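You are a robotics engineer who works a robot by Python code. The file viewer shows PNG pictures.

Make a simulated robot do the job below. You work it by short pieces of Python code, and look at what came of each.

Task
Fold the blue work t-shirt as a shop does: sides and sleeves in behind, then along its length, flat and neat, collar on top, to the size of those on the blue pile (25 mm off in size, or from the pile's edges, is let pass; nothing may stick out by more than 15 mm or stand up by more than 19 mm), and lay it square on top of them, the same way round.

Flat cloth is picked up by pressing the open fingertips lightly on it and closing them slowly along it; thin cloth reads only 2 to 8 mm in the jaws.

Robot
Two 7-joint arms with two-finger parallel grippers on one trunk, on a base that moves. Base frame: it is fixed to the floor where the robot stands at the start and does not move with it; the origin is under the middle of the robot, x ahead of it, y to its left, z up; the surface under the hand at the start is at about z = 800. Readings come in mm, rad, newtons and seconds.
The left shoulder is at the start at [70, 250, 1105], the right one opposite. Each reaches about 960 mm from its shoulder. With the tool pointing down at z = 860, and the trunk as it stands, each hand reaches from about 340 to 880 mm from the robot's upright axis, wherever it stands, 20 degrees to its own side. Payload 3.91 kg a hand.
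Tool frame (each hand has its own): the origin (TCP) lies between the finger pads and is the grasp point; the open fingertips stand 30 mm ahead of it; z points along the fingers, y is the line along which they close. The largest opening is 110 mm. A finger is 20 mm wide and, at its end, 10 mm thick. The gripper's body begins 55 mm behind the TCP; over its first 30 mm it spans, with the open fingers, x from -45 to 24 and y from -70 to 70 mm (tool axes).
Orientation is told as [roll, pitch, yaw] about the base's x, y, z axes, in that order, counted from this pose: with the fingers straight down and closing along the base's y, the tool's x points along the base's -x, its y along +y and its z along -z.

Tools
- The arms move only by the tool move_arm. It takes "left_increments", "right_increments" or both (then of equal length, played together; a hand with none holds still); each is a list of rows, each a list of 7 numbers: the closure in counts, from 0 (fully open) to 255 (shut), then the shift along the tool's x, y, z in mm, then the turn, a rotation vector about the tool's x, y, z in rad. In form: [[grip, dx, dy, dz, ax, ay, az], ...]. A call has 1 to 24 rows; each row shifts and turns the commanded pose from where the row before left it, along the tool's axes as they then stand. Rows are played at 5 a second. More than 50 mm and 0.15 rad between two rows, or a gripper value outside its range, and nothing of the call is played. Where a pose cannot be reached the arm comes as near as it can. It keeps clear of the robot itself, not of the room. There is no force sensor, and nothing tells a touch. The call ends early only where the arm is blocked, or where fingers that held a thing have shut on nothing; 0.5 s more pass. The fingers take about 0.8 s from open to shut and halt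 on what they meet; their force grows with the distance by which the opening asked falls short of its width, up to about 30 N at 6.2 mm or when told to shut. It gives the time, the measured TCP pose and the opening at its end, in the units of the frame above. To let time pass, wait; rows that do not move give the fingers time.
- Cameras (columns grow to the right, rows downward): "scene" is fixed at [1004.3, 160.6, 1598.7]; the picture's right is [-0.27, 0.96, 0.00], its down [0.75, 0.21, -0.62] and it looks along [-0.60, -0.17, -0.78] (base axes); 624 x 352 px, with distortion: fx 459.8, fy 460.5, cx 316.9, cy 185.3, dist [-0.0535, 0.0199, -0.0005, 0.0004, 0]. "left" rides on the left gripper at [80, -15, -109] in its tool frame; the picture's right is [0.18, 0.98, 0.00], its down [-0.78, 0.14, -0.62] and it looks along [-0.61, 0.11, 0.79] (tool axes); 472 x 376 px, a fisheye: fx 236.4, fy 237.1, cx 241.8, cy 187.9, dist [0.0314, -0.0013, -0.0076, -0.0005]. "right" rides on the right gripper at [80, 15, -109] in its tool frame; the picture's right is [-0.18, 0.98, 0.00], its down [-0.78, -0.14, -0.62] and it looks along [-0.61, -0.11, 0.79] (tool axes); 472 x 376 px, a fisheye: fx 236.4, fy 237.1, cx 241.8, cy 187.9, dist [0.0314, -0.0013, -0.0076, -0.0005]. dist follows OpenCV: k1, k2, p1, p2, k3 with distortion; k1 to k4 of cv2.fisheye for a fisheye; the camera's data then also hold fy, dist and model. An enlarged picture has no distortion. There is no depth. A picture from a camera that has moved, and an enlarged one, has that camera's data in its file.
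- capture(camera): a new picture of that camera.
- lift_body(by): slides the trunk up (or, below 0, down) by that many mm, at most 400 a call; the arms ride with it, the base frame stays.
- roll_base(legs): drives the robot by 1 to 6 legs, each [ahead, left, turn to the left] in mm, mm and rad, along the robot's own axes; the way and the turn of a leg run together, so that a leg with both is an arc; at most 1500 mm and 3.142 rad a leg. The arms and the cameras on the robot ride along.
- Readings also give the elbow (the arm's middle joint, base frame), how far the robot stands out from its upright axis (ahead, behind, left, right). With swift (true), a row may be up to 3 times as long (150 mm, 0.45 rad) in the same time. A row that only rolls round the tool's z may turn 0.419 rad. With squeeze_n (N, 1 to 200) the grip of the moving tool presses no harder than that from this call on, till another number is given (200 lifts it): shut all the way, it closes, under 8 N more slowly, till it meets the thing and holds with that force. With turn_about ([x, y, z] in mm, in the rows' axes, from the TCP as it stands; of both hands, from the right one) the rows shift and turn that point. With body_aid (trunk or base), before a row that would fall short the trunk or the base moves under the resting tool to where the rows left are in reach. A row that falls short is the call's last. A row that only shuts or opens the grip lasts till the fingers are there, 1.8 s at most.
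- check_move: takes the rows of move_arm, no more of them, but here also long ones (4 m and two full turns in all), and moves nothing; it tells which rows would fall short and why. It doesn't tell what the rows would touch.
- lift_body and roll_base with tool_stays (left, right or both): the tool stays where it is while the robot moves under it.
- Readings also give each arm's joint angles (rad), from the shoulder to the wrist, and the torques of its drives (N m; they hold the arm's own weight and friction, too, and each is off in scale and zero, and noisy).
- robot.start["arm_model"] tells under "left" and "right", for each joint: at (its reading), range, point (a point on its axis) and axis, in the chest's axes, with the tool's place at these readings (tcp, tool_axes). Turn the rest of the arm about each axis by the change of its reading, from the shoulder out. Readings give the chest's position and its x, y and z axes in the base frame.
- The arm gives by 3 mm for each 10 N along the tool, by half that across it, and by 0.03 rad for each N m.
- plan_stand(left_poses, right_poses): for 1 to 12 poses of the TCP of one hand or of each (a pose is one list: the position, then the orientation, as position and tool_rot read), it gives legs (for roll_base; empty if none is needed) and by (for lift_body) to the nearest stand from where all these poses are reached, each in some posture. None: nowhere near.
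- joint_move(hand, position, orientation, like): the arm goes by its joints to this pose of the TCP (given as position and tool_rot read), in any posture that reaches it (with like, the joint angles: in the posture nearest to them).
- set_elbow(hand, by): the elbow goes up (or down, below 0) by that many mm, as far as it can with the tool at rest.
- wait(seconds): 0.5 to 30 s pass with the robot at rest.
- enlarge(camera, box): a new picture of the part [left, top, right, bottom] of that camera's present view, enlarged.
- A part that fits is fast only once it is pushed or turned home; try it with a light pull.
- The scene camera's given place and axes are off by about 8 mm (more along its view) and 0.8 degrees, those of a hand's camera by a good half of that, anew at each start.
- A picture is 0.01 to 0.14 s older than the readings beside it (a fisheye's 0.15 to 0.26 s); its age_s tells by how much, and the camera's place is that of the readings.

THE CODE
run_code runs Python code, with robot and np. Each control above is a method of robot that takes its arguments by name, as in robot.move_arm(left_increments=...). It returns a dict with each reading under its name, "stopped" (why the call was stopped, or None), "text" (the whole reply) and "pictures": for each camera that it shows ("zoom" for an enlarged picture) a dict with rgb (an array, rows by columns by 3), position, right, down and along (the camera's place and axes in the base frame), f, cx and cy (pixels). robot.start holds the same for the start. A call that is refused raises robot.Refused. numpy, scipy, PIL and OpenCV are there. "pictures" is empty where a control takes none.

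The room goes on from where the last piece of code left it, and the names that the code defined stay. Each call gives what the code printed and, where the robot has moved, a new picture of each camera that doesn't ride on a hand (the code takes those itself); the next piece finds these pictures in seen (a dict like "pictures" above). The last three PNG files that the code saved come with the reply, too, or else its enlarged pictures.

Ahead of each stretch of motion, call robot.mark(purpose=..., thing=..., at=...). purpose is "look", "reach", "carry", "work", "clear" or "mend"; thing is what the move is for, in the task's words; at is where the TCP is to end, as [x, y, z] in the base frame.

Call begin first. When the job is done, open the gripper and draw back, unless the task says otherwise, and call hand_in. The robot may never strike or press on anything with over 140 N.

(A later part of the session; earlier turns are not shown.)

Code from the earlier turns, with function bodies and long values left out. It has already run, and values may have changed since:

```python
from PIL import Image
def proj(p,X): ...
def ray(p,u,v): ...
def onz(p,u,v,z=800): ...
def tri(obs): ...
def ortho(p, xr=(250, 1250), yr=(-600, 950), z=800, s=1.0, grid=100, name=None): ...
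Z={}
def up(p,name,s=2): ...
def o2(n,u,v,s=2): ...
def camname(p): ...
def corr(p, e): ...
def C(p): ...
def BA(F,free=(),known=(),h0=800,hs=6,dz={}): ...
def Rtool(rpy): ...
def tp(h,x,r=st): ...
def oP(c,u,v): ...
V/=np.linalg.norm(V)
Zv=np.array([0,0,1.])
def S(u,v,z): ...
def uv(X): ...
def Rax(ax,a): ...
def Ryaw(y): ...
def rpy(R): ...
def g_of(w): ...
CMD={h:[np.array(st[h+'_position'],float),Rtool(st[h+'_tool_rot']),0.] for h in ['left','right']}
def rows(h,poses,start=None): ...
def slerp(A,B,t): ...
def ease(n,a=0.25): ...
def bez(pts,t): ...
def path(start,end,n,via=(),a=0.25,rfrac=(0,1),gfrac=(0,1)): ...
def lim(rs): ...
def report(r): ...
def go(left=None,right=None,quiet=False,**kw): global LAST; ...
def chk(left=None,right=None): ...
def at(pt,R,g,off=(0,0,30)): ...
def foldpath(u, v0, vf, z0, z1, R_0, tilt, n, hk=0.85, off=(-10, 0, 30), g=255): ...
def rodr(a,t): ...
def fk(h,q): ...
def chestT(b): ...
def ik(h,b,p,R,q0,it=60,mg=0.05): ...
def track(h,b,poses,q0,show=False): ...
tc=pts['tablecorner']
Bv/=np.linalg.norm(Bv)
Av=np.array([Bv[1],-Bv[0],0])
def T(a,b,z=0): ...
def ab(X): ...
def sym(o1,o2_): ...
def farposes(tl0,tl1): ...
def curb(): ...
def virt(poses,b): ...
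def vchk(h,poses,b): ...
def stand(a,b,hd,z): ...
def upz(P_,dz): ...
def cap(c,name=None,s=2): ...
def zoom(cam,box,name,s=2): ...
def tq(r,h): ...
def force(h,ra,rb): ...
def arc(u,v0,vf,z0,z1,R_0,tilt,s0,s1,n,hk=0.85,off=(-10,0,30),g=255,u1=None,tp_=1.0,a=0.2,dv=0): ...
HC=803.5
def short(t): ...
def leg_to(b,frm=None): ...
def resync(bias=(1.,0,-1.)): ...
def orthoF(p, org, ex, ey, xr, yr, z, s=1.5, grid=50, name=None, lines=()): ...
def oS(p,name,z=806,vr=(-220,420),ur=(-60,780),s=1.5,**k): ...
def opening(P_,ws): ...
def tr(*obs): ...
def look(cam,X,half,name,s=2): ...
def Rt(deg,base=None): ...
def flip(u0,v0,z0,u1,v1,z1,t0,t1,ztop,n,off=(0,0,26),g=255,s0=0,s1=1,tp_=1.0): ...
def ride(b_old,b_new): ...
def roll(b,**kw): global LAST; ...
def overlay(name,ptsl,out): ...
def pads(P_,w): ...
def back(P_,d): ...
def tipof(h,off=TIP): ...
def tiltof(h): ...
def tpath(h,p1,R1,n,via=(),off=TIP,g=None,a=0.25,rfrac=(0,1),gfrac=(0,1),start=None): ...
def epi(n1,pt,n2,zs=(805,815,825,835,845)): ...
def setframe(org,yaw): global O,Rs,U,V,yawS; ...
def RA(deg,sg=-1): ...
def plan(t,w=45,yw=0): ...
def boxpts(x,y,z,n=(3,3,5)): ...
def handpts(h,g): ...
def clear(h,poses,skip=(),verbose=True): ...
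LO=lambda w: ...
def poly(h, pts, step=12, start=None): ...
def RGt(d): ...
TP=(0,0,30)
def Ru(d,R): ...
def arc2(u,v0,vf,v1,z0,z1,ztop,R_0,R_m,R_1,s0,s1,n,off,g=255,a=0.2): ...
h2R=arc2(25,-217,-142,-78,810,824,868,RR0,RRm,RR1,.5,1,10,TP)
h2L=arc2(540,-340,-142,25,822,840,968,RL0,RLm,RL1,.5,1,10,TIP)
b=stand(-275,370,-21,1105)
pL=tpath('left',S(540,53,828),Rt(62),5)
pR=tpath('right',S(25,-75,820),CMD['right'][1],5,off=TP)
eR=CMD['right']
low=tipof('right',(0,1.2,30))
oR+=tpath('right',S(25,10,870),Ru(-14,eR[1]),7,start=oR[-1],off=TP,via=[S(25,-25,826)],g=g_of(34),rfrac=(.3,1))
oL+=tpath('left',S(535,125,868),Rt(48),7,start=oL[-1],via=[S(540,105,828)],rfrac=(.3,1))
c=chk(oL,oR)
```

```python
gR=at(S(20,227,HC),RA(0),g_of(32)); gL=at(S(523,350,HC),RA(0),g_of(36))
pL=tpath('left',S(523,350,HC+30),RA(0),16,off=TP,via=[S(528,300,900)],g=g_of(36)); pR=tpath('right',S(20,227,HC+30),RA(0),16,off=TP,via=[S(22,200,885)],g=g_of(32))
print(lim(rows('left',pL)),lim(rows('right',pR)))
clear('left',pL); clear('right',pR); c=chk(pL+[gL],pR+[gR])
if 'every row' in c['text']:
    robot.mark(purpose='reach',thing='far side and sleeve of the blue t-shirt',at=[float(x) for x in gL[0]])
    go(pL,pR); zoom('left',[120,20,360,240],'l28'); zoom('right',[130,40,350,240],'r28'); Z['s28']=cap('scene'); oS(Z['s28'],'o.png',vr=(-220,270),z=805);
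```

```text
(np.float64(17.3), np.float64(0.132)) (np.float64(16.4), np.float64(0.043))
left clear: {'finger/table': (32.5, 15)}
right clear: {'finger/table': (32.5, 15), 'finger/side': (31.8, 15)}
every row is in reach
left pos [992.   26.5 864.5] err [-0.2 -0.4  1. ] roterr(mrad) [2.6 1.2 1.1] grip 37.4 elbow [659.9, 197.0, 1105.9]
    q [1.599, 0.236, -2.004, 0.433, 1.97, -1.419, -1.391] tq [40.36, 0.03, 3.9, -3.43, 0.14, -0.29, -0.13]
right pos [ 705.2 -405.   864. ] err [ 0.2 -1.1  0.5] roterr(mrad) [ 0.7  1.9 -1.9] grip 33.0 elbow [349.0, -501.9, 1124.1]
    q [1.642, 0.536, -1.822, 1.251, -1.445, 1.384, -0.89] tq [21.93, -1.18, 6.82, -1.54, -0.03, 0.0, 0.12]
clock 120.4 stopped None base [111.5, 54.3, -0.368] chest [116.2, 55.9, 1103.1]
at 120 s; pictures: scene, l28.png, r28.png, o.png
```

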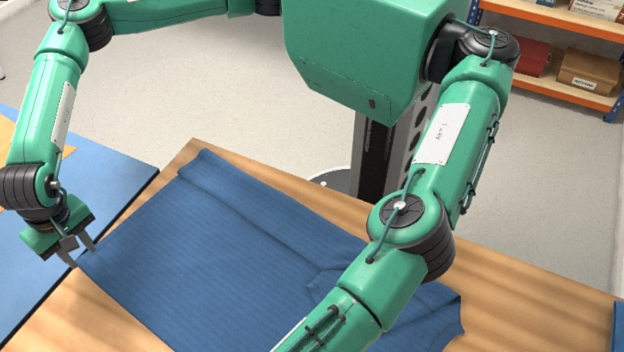

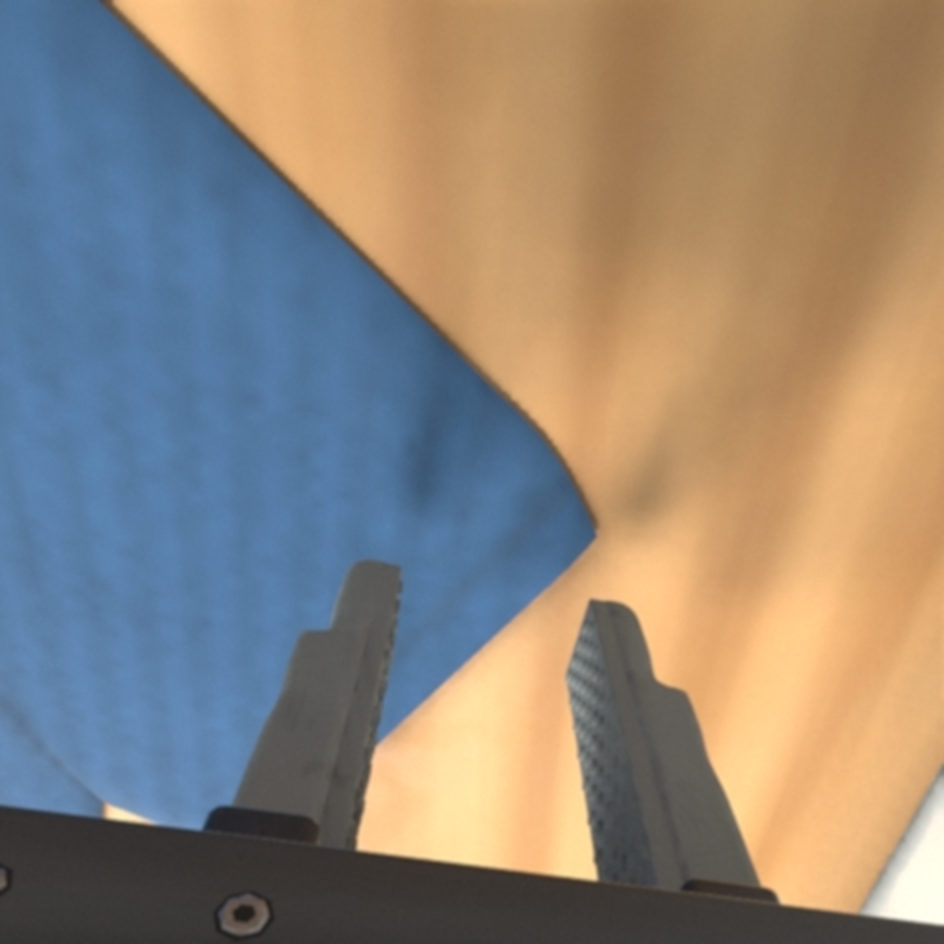

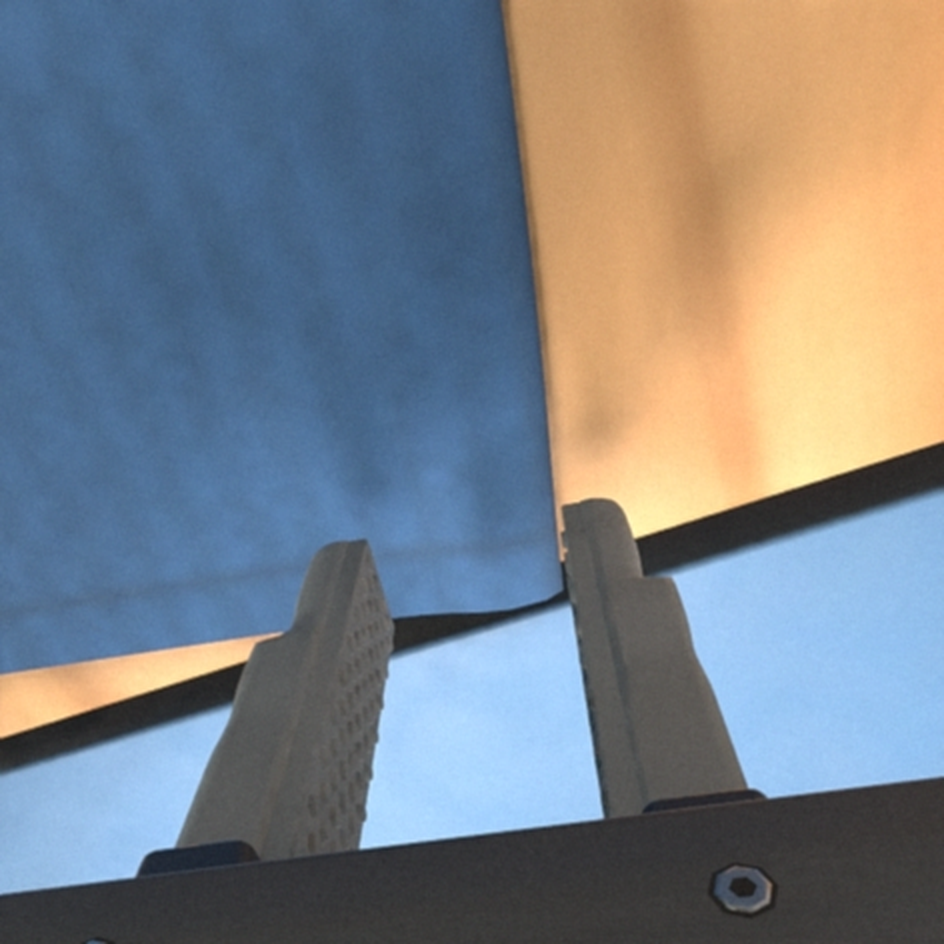

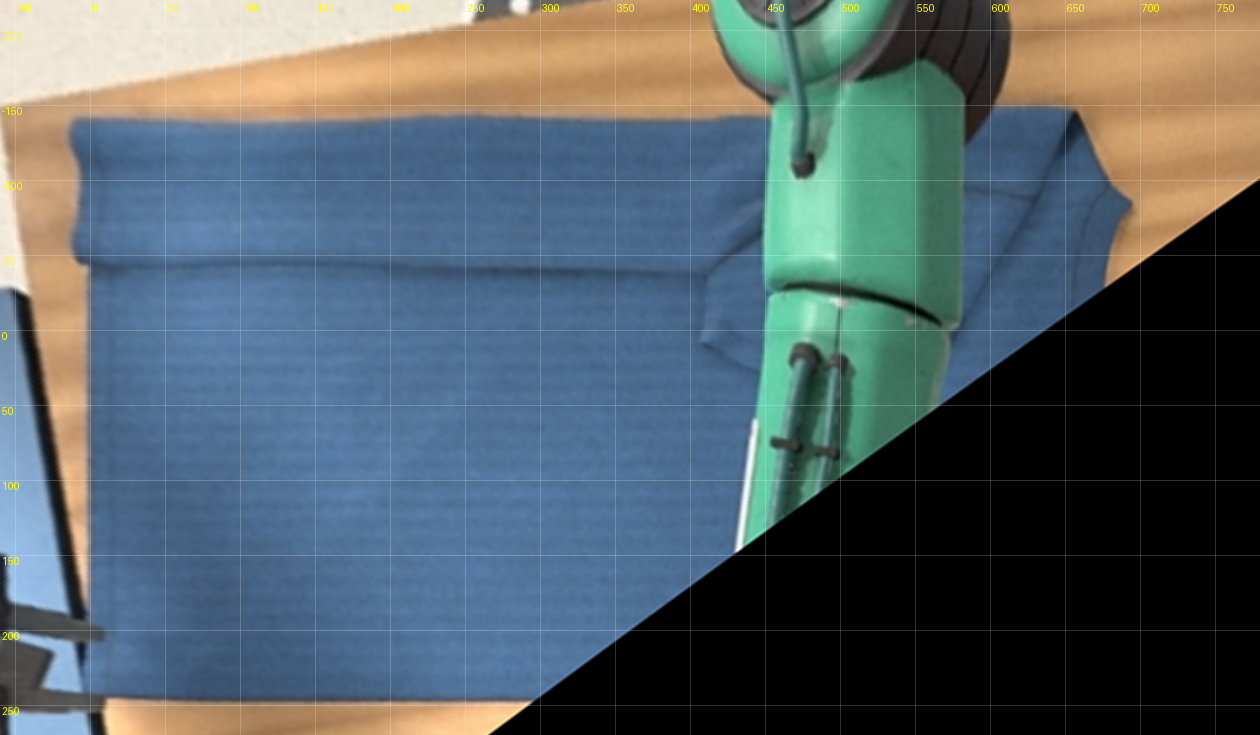

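```python
def pz(n,u,v,z=803.5): return uv(onz(C(Z[n]),*o2(n,u,v)[1:],z=z))
print('sleeve tip',pz('l28',598,535),'seam',pz('l28',545,435),pz('l28',400,293),pz('l28',105,0),'cuff',pz('l28',380,742),'armpit',pz('l28',104,803))
print('hem corner',pz('r28',562,592),'seam',pz('r28',550,420),pz('r28',502,0),'hem',pz('r28',280,632),pz('r28',0,673),'table end',pz('r28',637,540,801),pz('r28',943,443,801))
cap('left','l28f'); oS(Z['l28f'],'o.png',vr=(-100,450),ur=(300,800),z=803,s=2);
```

```text
sleeve tip [531.8 374.7 803.5] seam [551.9 356.6 803.5] [572.6 322.1 803.5] [604.2 270.2 803.5] cuff [456.6 330.  803.5] armpit [413.1 245.3 803.5]
hem corner [ -7.5 243.8 803.5] seam [ 31.9 246.1 803.5] [ 96.3 247.  803.5] hem [ -7.  177.2 803.5] [ -6.9 105.3 803.5] table end [  1.3 261.6 801. ] [ 12.6 324.  801. ]
at 120 s; pictures: l28f.png, o.png
```

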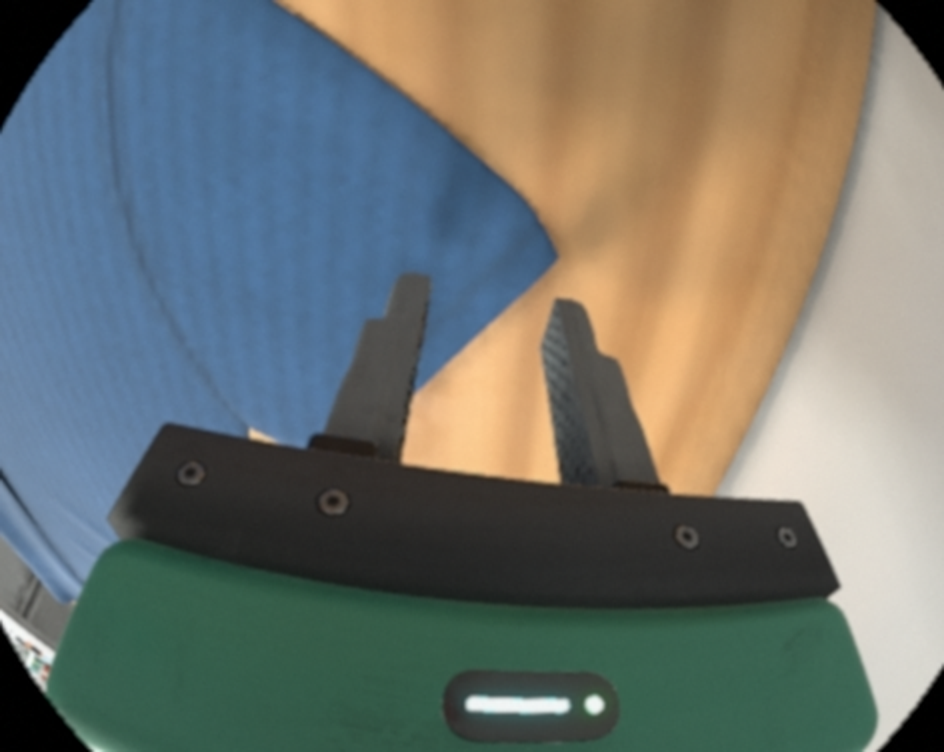

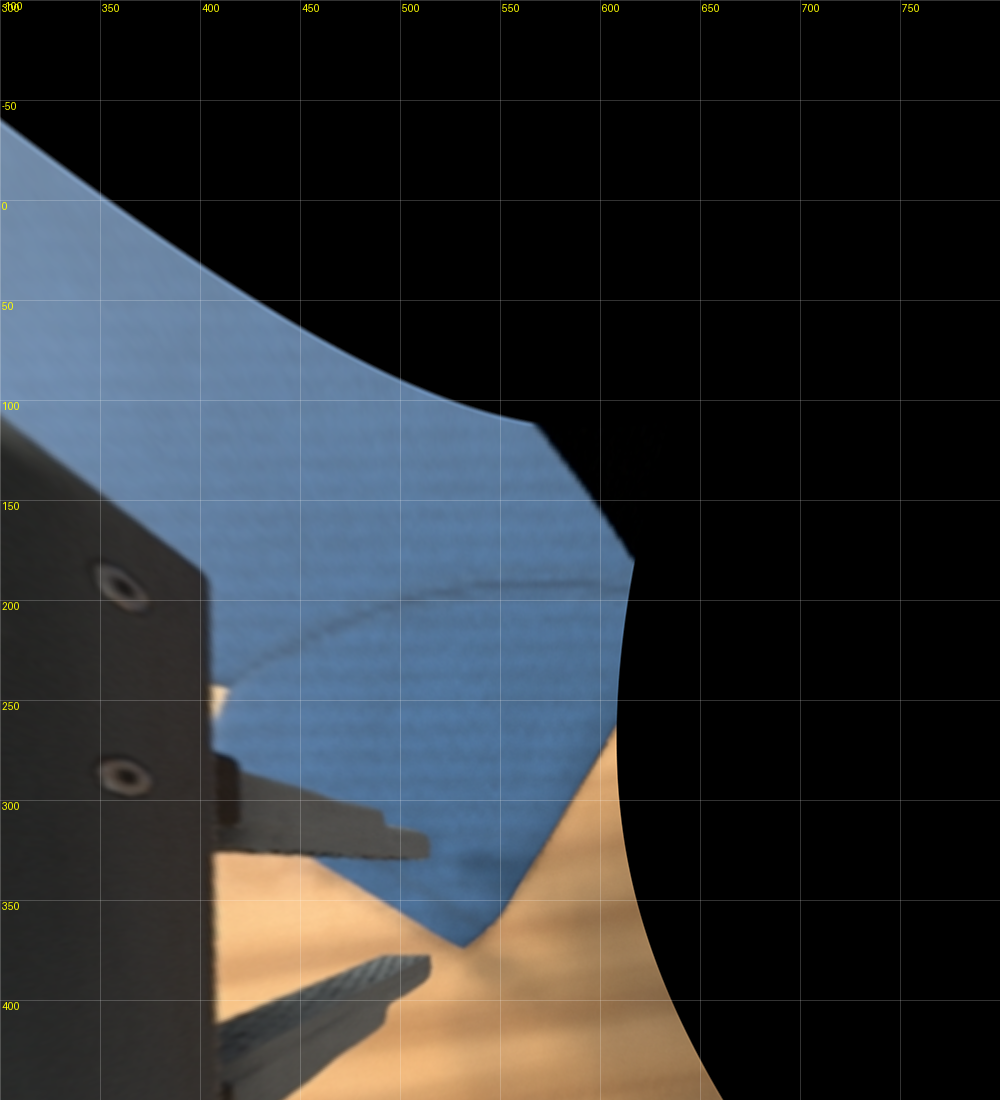

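```python
gR=at(S(16,224,HC),RA(0),g_of(32)); gL=at(S(533,347,HC),RA(0),g_of(34))
c=chk([gL],[gR])
r0=go(path(CMD['left'],upz(gL,2),4),path(CMD['right'],upz(gR,2),4))
r=go([upz(gL,-2.5)],[upz(gR,-2.5)]); print([force(h,r0,r) for h in ['left','right']])
zoom('left',[170,90,320,220],'l29'); zoom('right',[170,90,320,220],'r29');
```

```text
every row is in reach
left pos [992.4  36.6 836.4] err [-0.4 -0.7  0.9] roterr(mrad) [3.2 3.1 1.1] grip 34.3 elbow [660.8, 202.0, 1091.0]
    q [1.559, 0.25, -1.99, 0.433, 1.951, -1.388, -1.401] tq [39.64, -0.36, 3.66, -3.54, 0.16, -0.3, -0.15]
right pos [ 701.1 -407.9  836. ] err [ 0.3 -1.3  0.5] roterr(mrad) [ 1.   2.8 -1.9] grip 30.1 elbow [347.8, -503.9, 1110.0]
    q [1.604, 0.541, -1.833, 1.251, -1.466, 1.347, -0.892] tq [21.24, -0.26, 6.66, -1.8, -0.01, -0.01, 0.06]
clock 121.8 stopped None base [111.5, 54.3, -0.368] chest [116.2, 55.8, 1103.1]
left pos [992.6  36.9 834.9] err [-0.2 -0.4  3.9] roterr(mrad) [2.6 1.2 3.1] grip 34.3 elbow [661.0, 199.1, 1087.9]
    q [1.552, 0.244, -1.986, 0.415, 1.95, -1.386, -1.408] tq [36.11, -0.23, 2.49, -3.17, 0.04, -0.29, -0.2]
right pos [ 701.1 -407.4  834.5] err [ 0.3 -0.8  3.5] roterr(mrad) [ 4.4  0.5 -2.9] grip 29.9 elbow [349.0, -503.1, 1107.9]
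    q [1.599, 0.539, -1.831, 1.246, -1.468, 1.342, -0.895] tq [19.05, -1.34, 5.56, -1.6, 0.0, -0.2, 0.06]
clock 122.6 stopped None base [111.5, 54.3, -0.368] chest [115.3, 56.3, 1103.2]
[array([-0.4, -0.4,  4.9]), array([-1.3, -1.5,  4.1])]
at 123 s; pictures: scene, l29.png, r29.png
```

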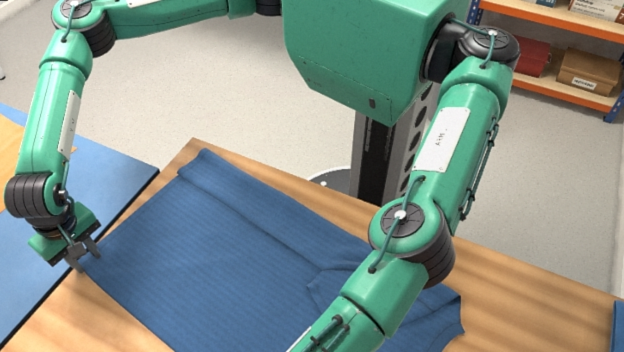

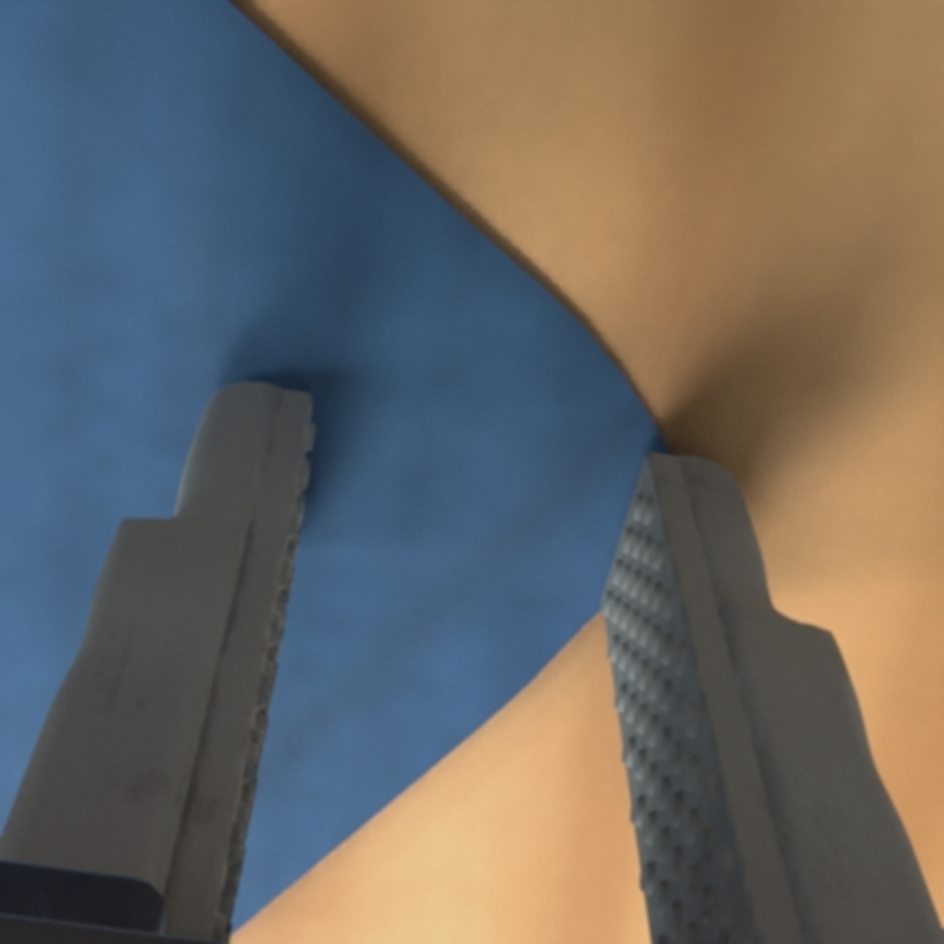

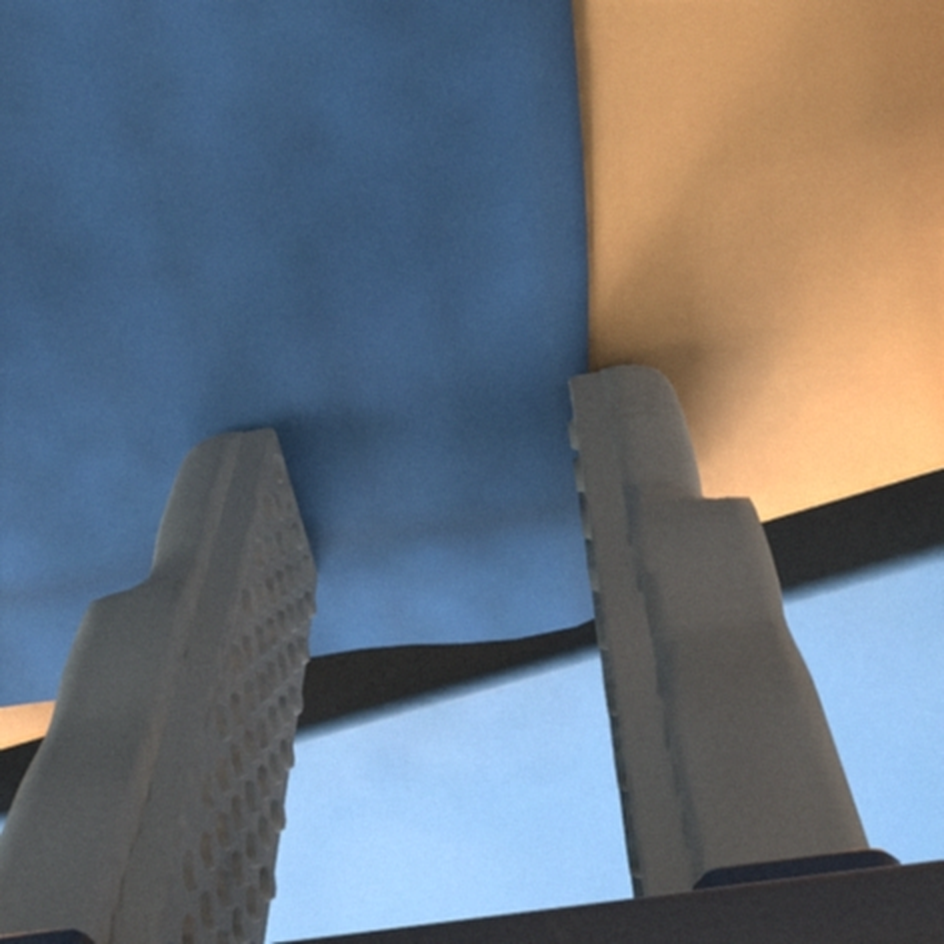

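```python
robot.mark(purpose='work',thing='pinch the far side and sleeve of the blue t-shirt',at=[float(x) for x in gL[0]-15*V])
n=7; pl=[];pr=[]
for i in range(1,n+1):
    s=i/n; s2=min(1,s*32/28.5)
    pl.append((gL[0]-2.5*Zv-15*s2*V,gL[1],g_of(34*(1-s)))); pr.append((gR[0]-2.5*Zv-13.5*s2*V,gR[1],g_of(31*(1-s))))
pl.append(pl[-1]); pr.append(pr[-1])
r=go(pl,pr)
zoom('left',[170,90,320,220],'l30'); zoom('right',[170,90,320,220],'r30'); look('scene',S(20,210,810),35,'s30');
```

```text
left pos [978.7  42.6 834.8] err [-0.   0.1  3.8] roterr(mrad) [-1.2  2.6  8.1] grip 3.5 elbow [664.8, 231.1, 1106.9]
    q [1.604, 0.323, -2.053, 0.606, 1.986, -1.333, -1.319] tq [33.16, -0.44, 3.39, -3.09, 0.11, -0.33, -0.18]
right pos [ 689.  -403.2  834.7] err [ 0.9 -1.2  3.7] roterr(mrad) [-1.7 -4.7  0.1] grip 1.8 elbow [340.0, -511.1, 1109.9]
    q [1.606, 0.569, -1.836, 1.312, -1.484, 1.333, -0.859] tq [18.38, -0.62, 5.17, -0.67, -0.02, 0.23, 0.07]
clock 124.7 stopped None base [111.5, 54.3, -0.368] chest [115.3, 56.4, 1103.1]
at 125 s; pictures: scene, l30.png, r30.png, s30.png
```

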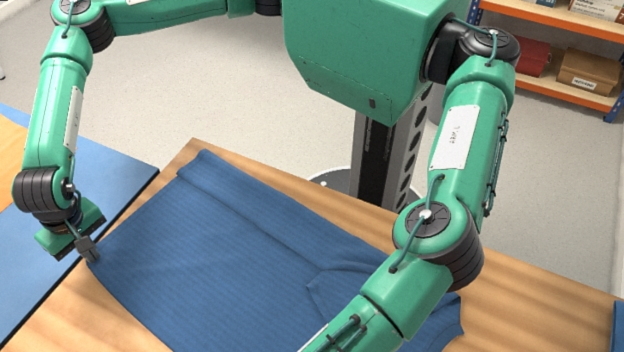

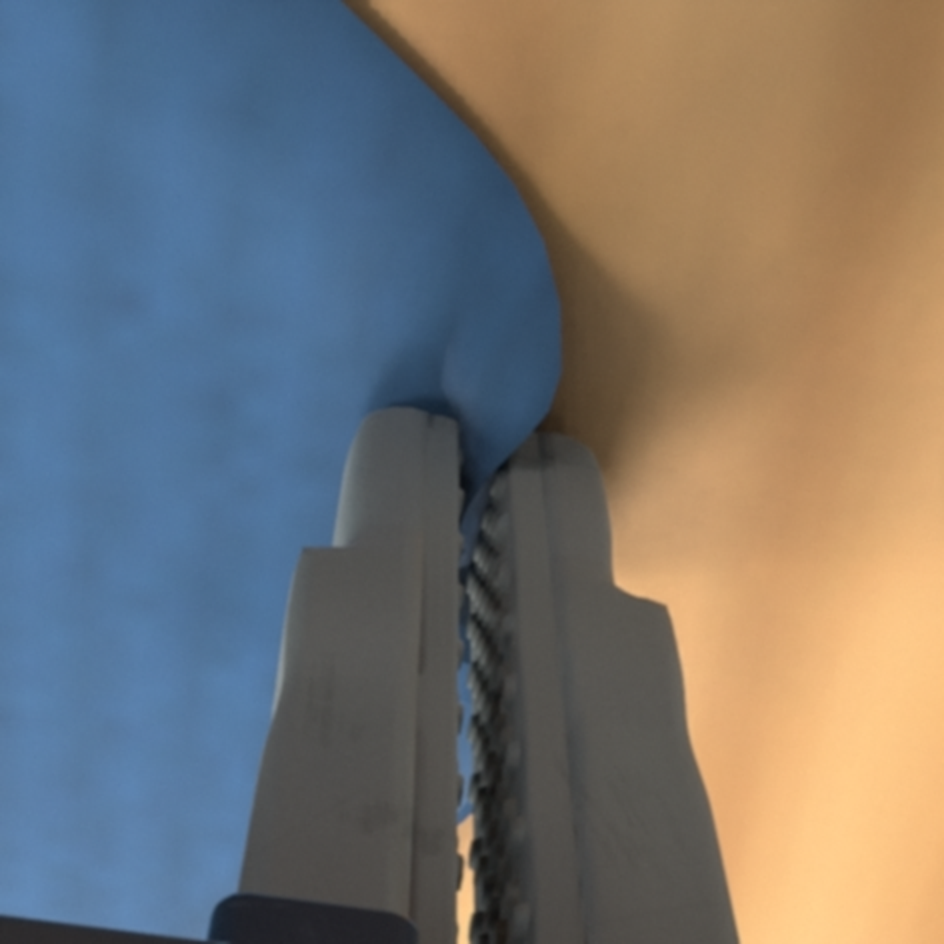

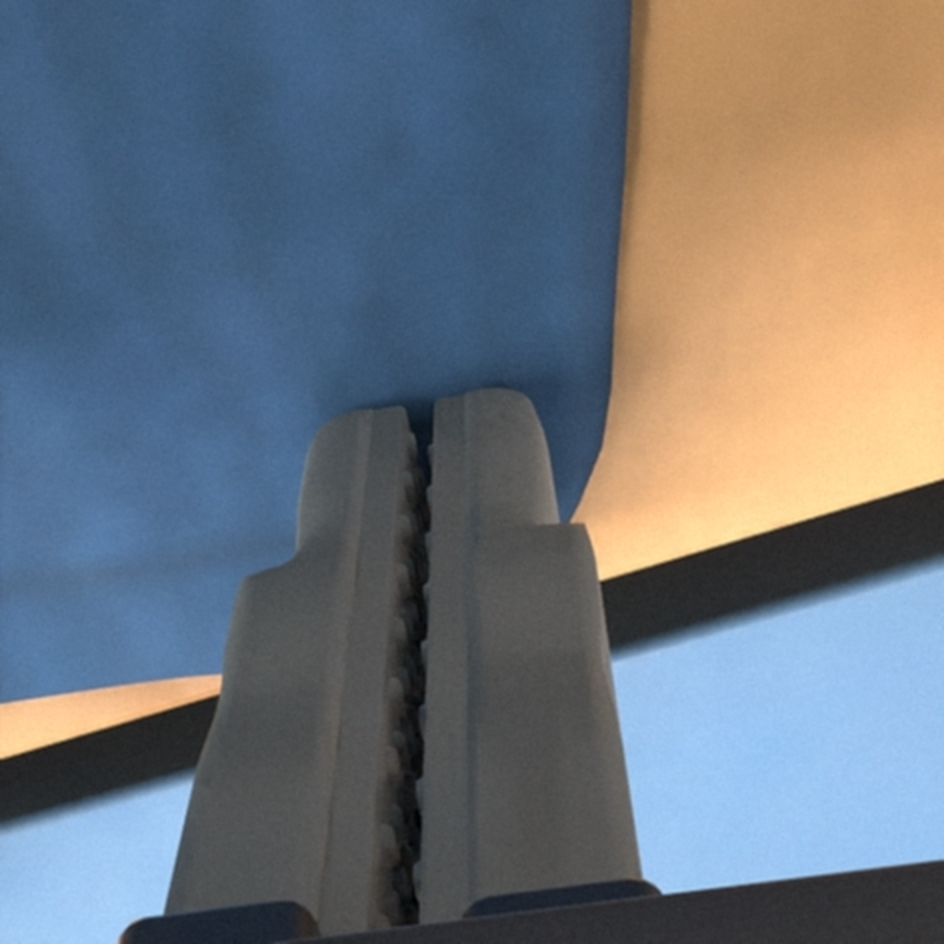

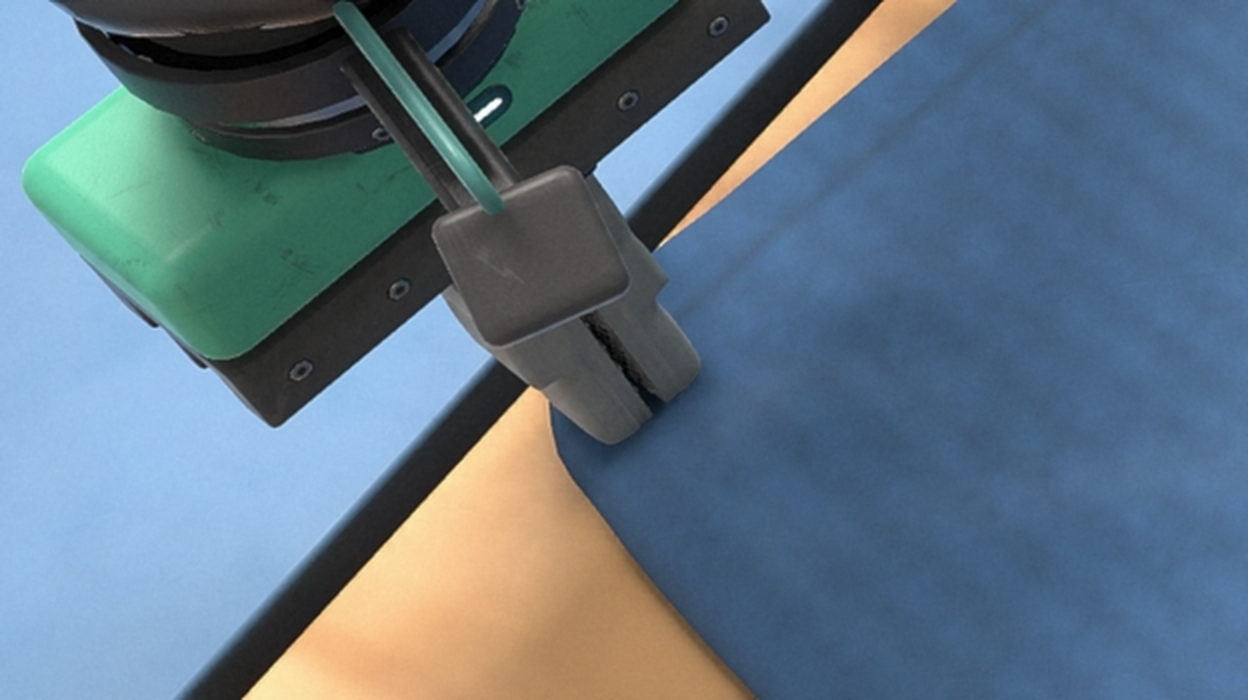

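```python
robot.mark(purpose='work',thing='fold the far side and sleeve of the blue t-shirt in',at=[float(x) for x in S(533,322,870)])
pL=tpath('left',S(533,324,840),RA(8),5,off=TP); pR=tpath('right',S(16,205,826),RA(8),5,off=TP)
c=chk(pL,pR)
if 'every row' in c['text']:
    go(pL,pR); zoom('left',[150,50,340,220],'l31'); zoom('right',[150,50,340,220],'r31'); look('scene',S(20,210,810),35,'s31');
```

```text
every row is in reach
left pos [976.3  42.4 871.1] err [ 1.2 -1.4  1.4] roterr(mrad) [2.7 1.6 3.1] grip 3.5 elbow [657.2, 181.0, 1101.1]
    q [1.585, 0.197, -2.016, 0.318, 2.011, -1.585, -1.461] tq [40.56, -0.17, 1.88, -3.31, 0.06, -0.29, -0.11]
right pos [ 687.4 -402.1  856.4] err [ 0.6 -0.5  0.7] roterr(mrad) [ 6.  -3.9  1.1] grip 1.8 elbow [353.2, -499.1, 1115.9]
    q [1.618, 0.525, -1.812, 1.21, -1.368, 1.485, -0.934] tq [22.01, -0.47, 6.44, -0.91, -0.02, 0.09, 0.15]
clock 126.3 stopped None base [111.5, 54.3, -0.368] chest [116.4, 55.5, 1103.2]
at 127 s; pictures: scene, l31.png, r31.png, s31.png
```

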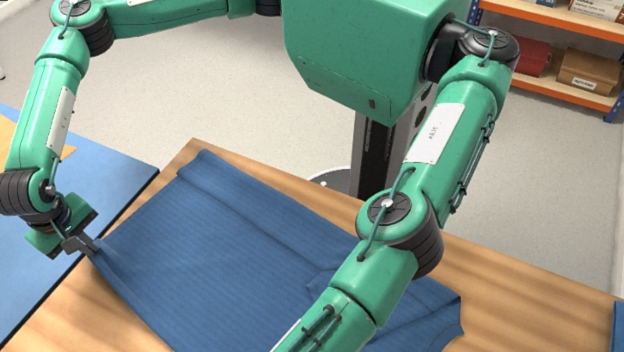

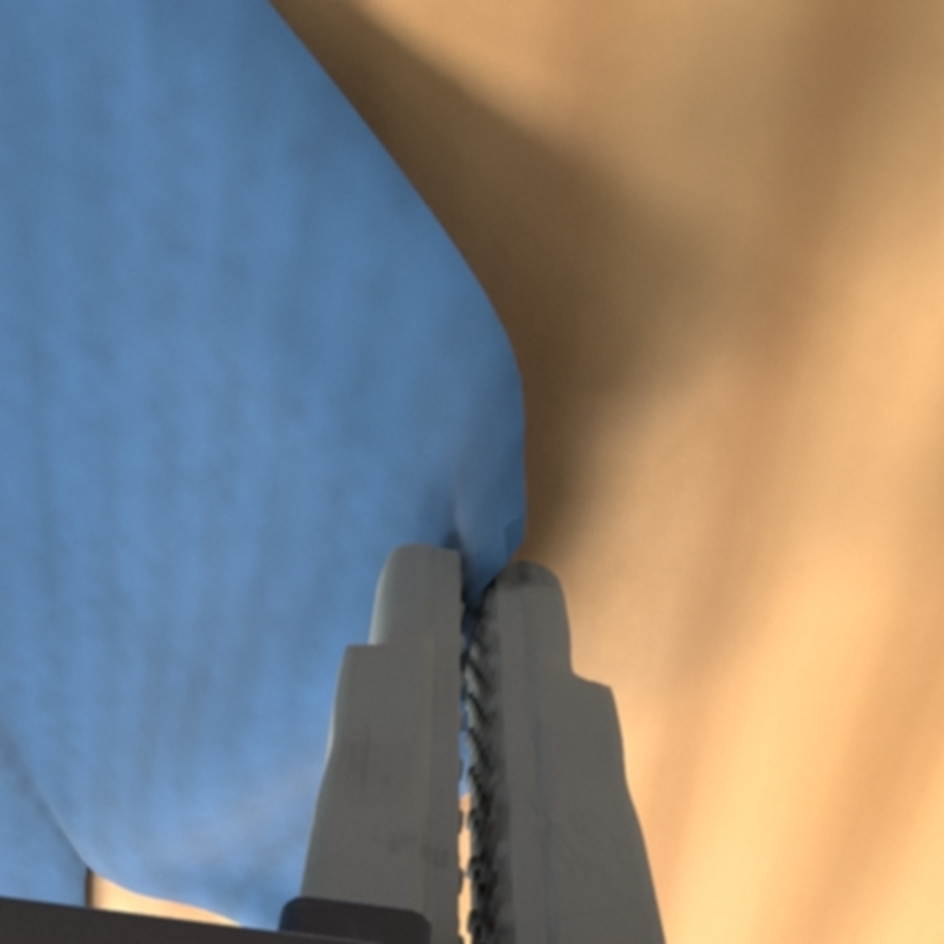

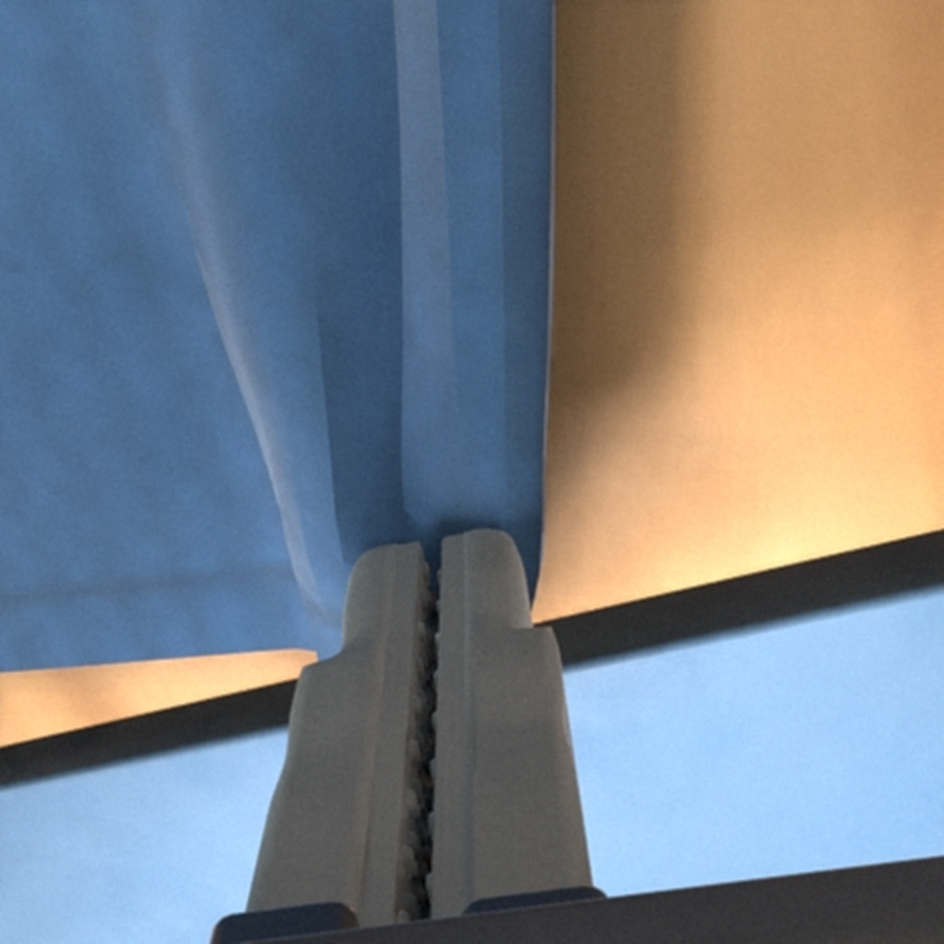

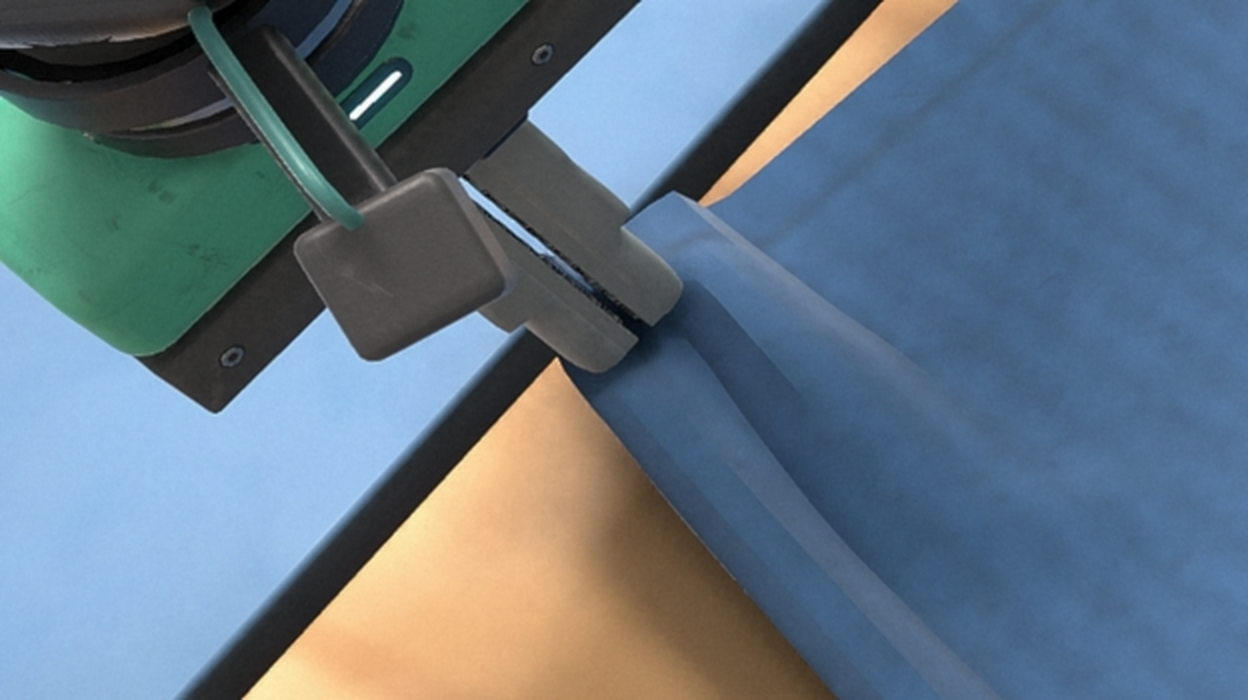

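```python
for nm,o in [('NR',[o2('l13p',478,182),o2('zs_pile',487,129,1),o2('zl_pile',272,101,1)]),('NL',[o2('l13p',915,243),o2('zl_pile',461,195,1)]),('FL',[o2('l13p',700,768),o2('zl_pile',203,376,1)]),('neckL',[o2('l13p',566,804),o2('zl_pile',158,378,1)])]:
    X,e=tri([(C(p),u,v) for p,u,v in o]); print(nm,ab(X),np.round(e,1))
def oT(p,name,z,ar=(-40,450),br=(880,1350),s=2,**k): return orthoF(p,tc,Av,Bv,ar,br,z,s,name=name,**k)
ims=[oT(Z[n],None,831,s=1.6) for n in ['l13p','zl_pile']]; Image.fromarray(np.hstack(ims)).save('o.png')
def arc3(u,v0,vf,v1,z0,z1,ztop,t0,tm,t1,s0,s1,n): return arc2(u,v0,vf,v1,z0,z1,ztop,RA(t0),RA(tm),RA(t1),s0,s1,n,TP)
def farR(s0,s1,n,t1=-47): return arc3(16,209,141,95,803.5,826,860,8,-12,t1,s0,s1,n)
def farL(s0,s1,n,t1=-47): return arc3(533,331,136,-30,803.5,838,966,8,-12,t1,s0,s1,n)
chk(farL(.09,1,20),farR(.13,1,20))
for aa,bb,hd in [(-340,370,-21),(-380,380,-18),(-380,430,-15),(-420,400,-15)]:
    b=stand(aa,bb,hd,1105); print(aa,bb,hd,'L',short(vchk('left',farL(.5,.5,1)+farL(.5,1,8)+[at(S(533,-60,825),RA(-47),255),at(S(533,-120,860),RA(-25),255)],b)),'| R',short(vchk('right',farR(.5,.5,1)+farR(.5,1,8)+[at(S(16,10,860),RA(-25),255)],b)))
```

```text
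NR [ 31.3 972.9 829.4] [1.2 1.1 0.6]
NL [  24.5 1265.9  814.8] [0.3 0.3]
FL [ 344.3 1259.4  828.3] [0.4 0.4]
neckL [ 396.5 1245.2  793.6] [5.6 5.6]
left hand would fall short: row 16, 17, 18, 19, 20 (row 16: joint 4 at its end (1 is at the shoulder); short by 13.0 mm and 0.035 rad; the last pose is in reach with the trunk moved by 100.0 mm; with body_aid the robot looks for a place from which the rows are in reach)
-340 370 -21 L  row 11 (row 11: joint 4 at its end (1 is at the shoulder); short by 46.0 m | R ok
-380 380 -18 L ok | R ok
-380 430 -15 L ok | R ok
-420 400 -15 L ok | R ok
at 127 s; pictures: scene, o.png
```

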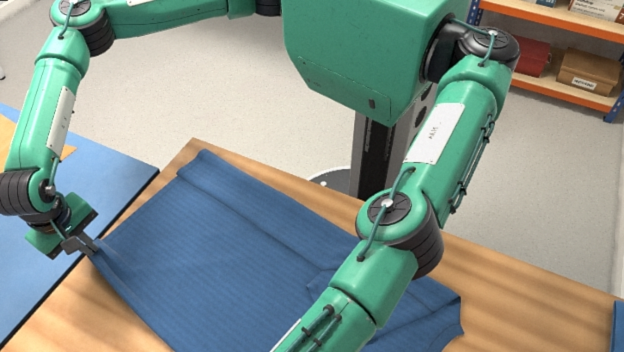

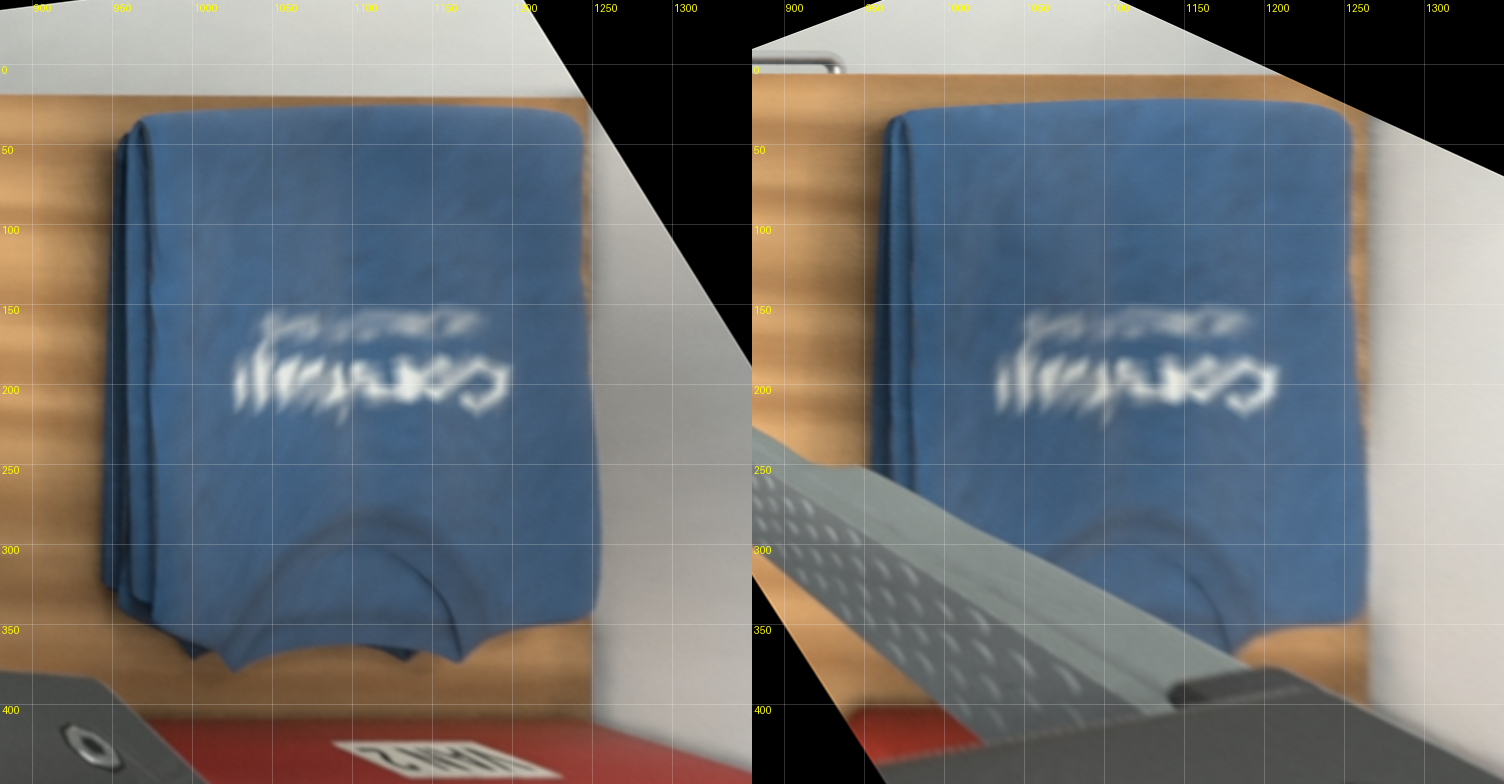

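```python
def farR(s0,s1,n,t1=-47): return arc3(16,209,145,100,803.5,828,860,8,-12,t1,s0,s1,n)
def farL(s0,s1,n,t1=-47): return arc3(533,331,140,-22,803.5,840,966,8,-12,t1,s0,s1,n)
aL,aR=farL(.075,.5,11),farR(.13,.5,11)
print(lim(rows('left',aL)),lim(rows('right',aR))); clear('left',aL); c=chk(aL,aR)
if 'every row' in c['text']:
    go(aL,aR); cap('left','l32'); zoom('right',[110,20,380,240],'r32'); zoom('scene',[50,150,400,352],'s32');
```

```text
(np.float64(27.7), np.float64(0.064)) (np.float64(8.6), np.float64(0.101))
left clear: {}
every row is in reach
left pos [792.8 109.4 996.4] err [ 0.4 -0.7  1.1] roterr(mrad) [-0.7  3.9  5.1] grip 3.5 elbow [592.0, 453.9, 1241.1]
    q [2.135, 0.859, -2.119, 1.792, 1.74, -1.26, -0.703] tq [26.12, -4.28, 11.66, -2.97, -0.08, -0.15, -0.14]
right pos [ 621.5 -378.1  890.2] err [ 0.8 -0.5  0.9] roterr(mrad) [2.4 0.7 1.1] grip 1.8 elbow [270.0, -554.0, 1148.0]
    q [1.737, 0.77, -1.861, 1.766, -1.665, 1.258, -0.574] tq [18.02, -1.3, 7.08, -1.49, -0.1, -0.13, 0.09]
clock 129.8 stopped None base [111.5, 54.3, -0.368] chest [115.3, 56.5, 1103.3]
at 131 s; pictures: scene, l32.png, r32.png, s32.png
```

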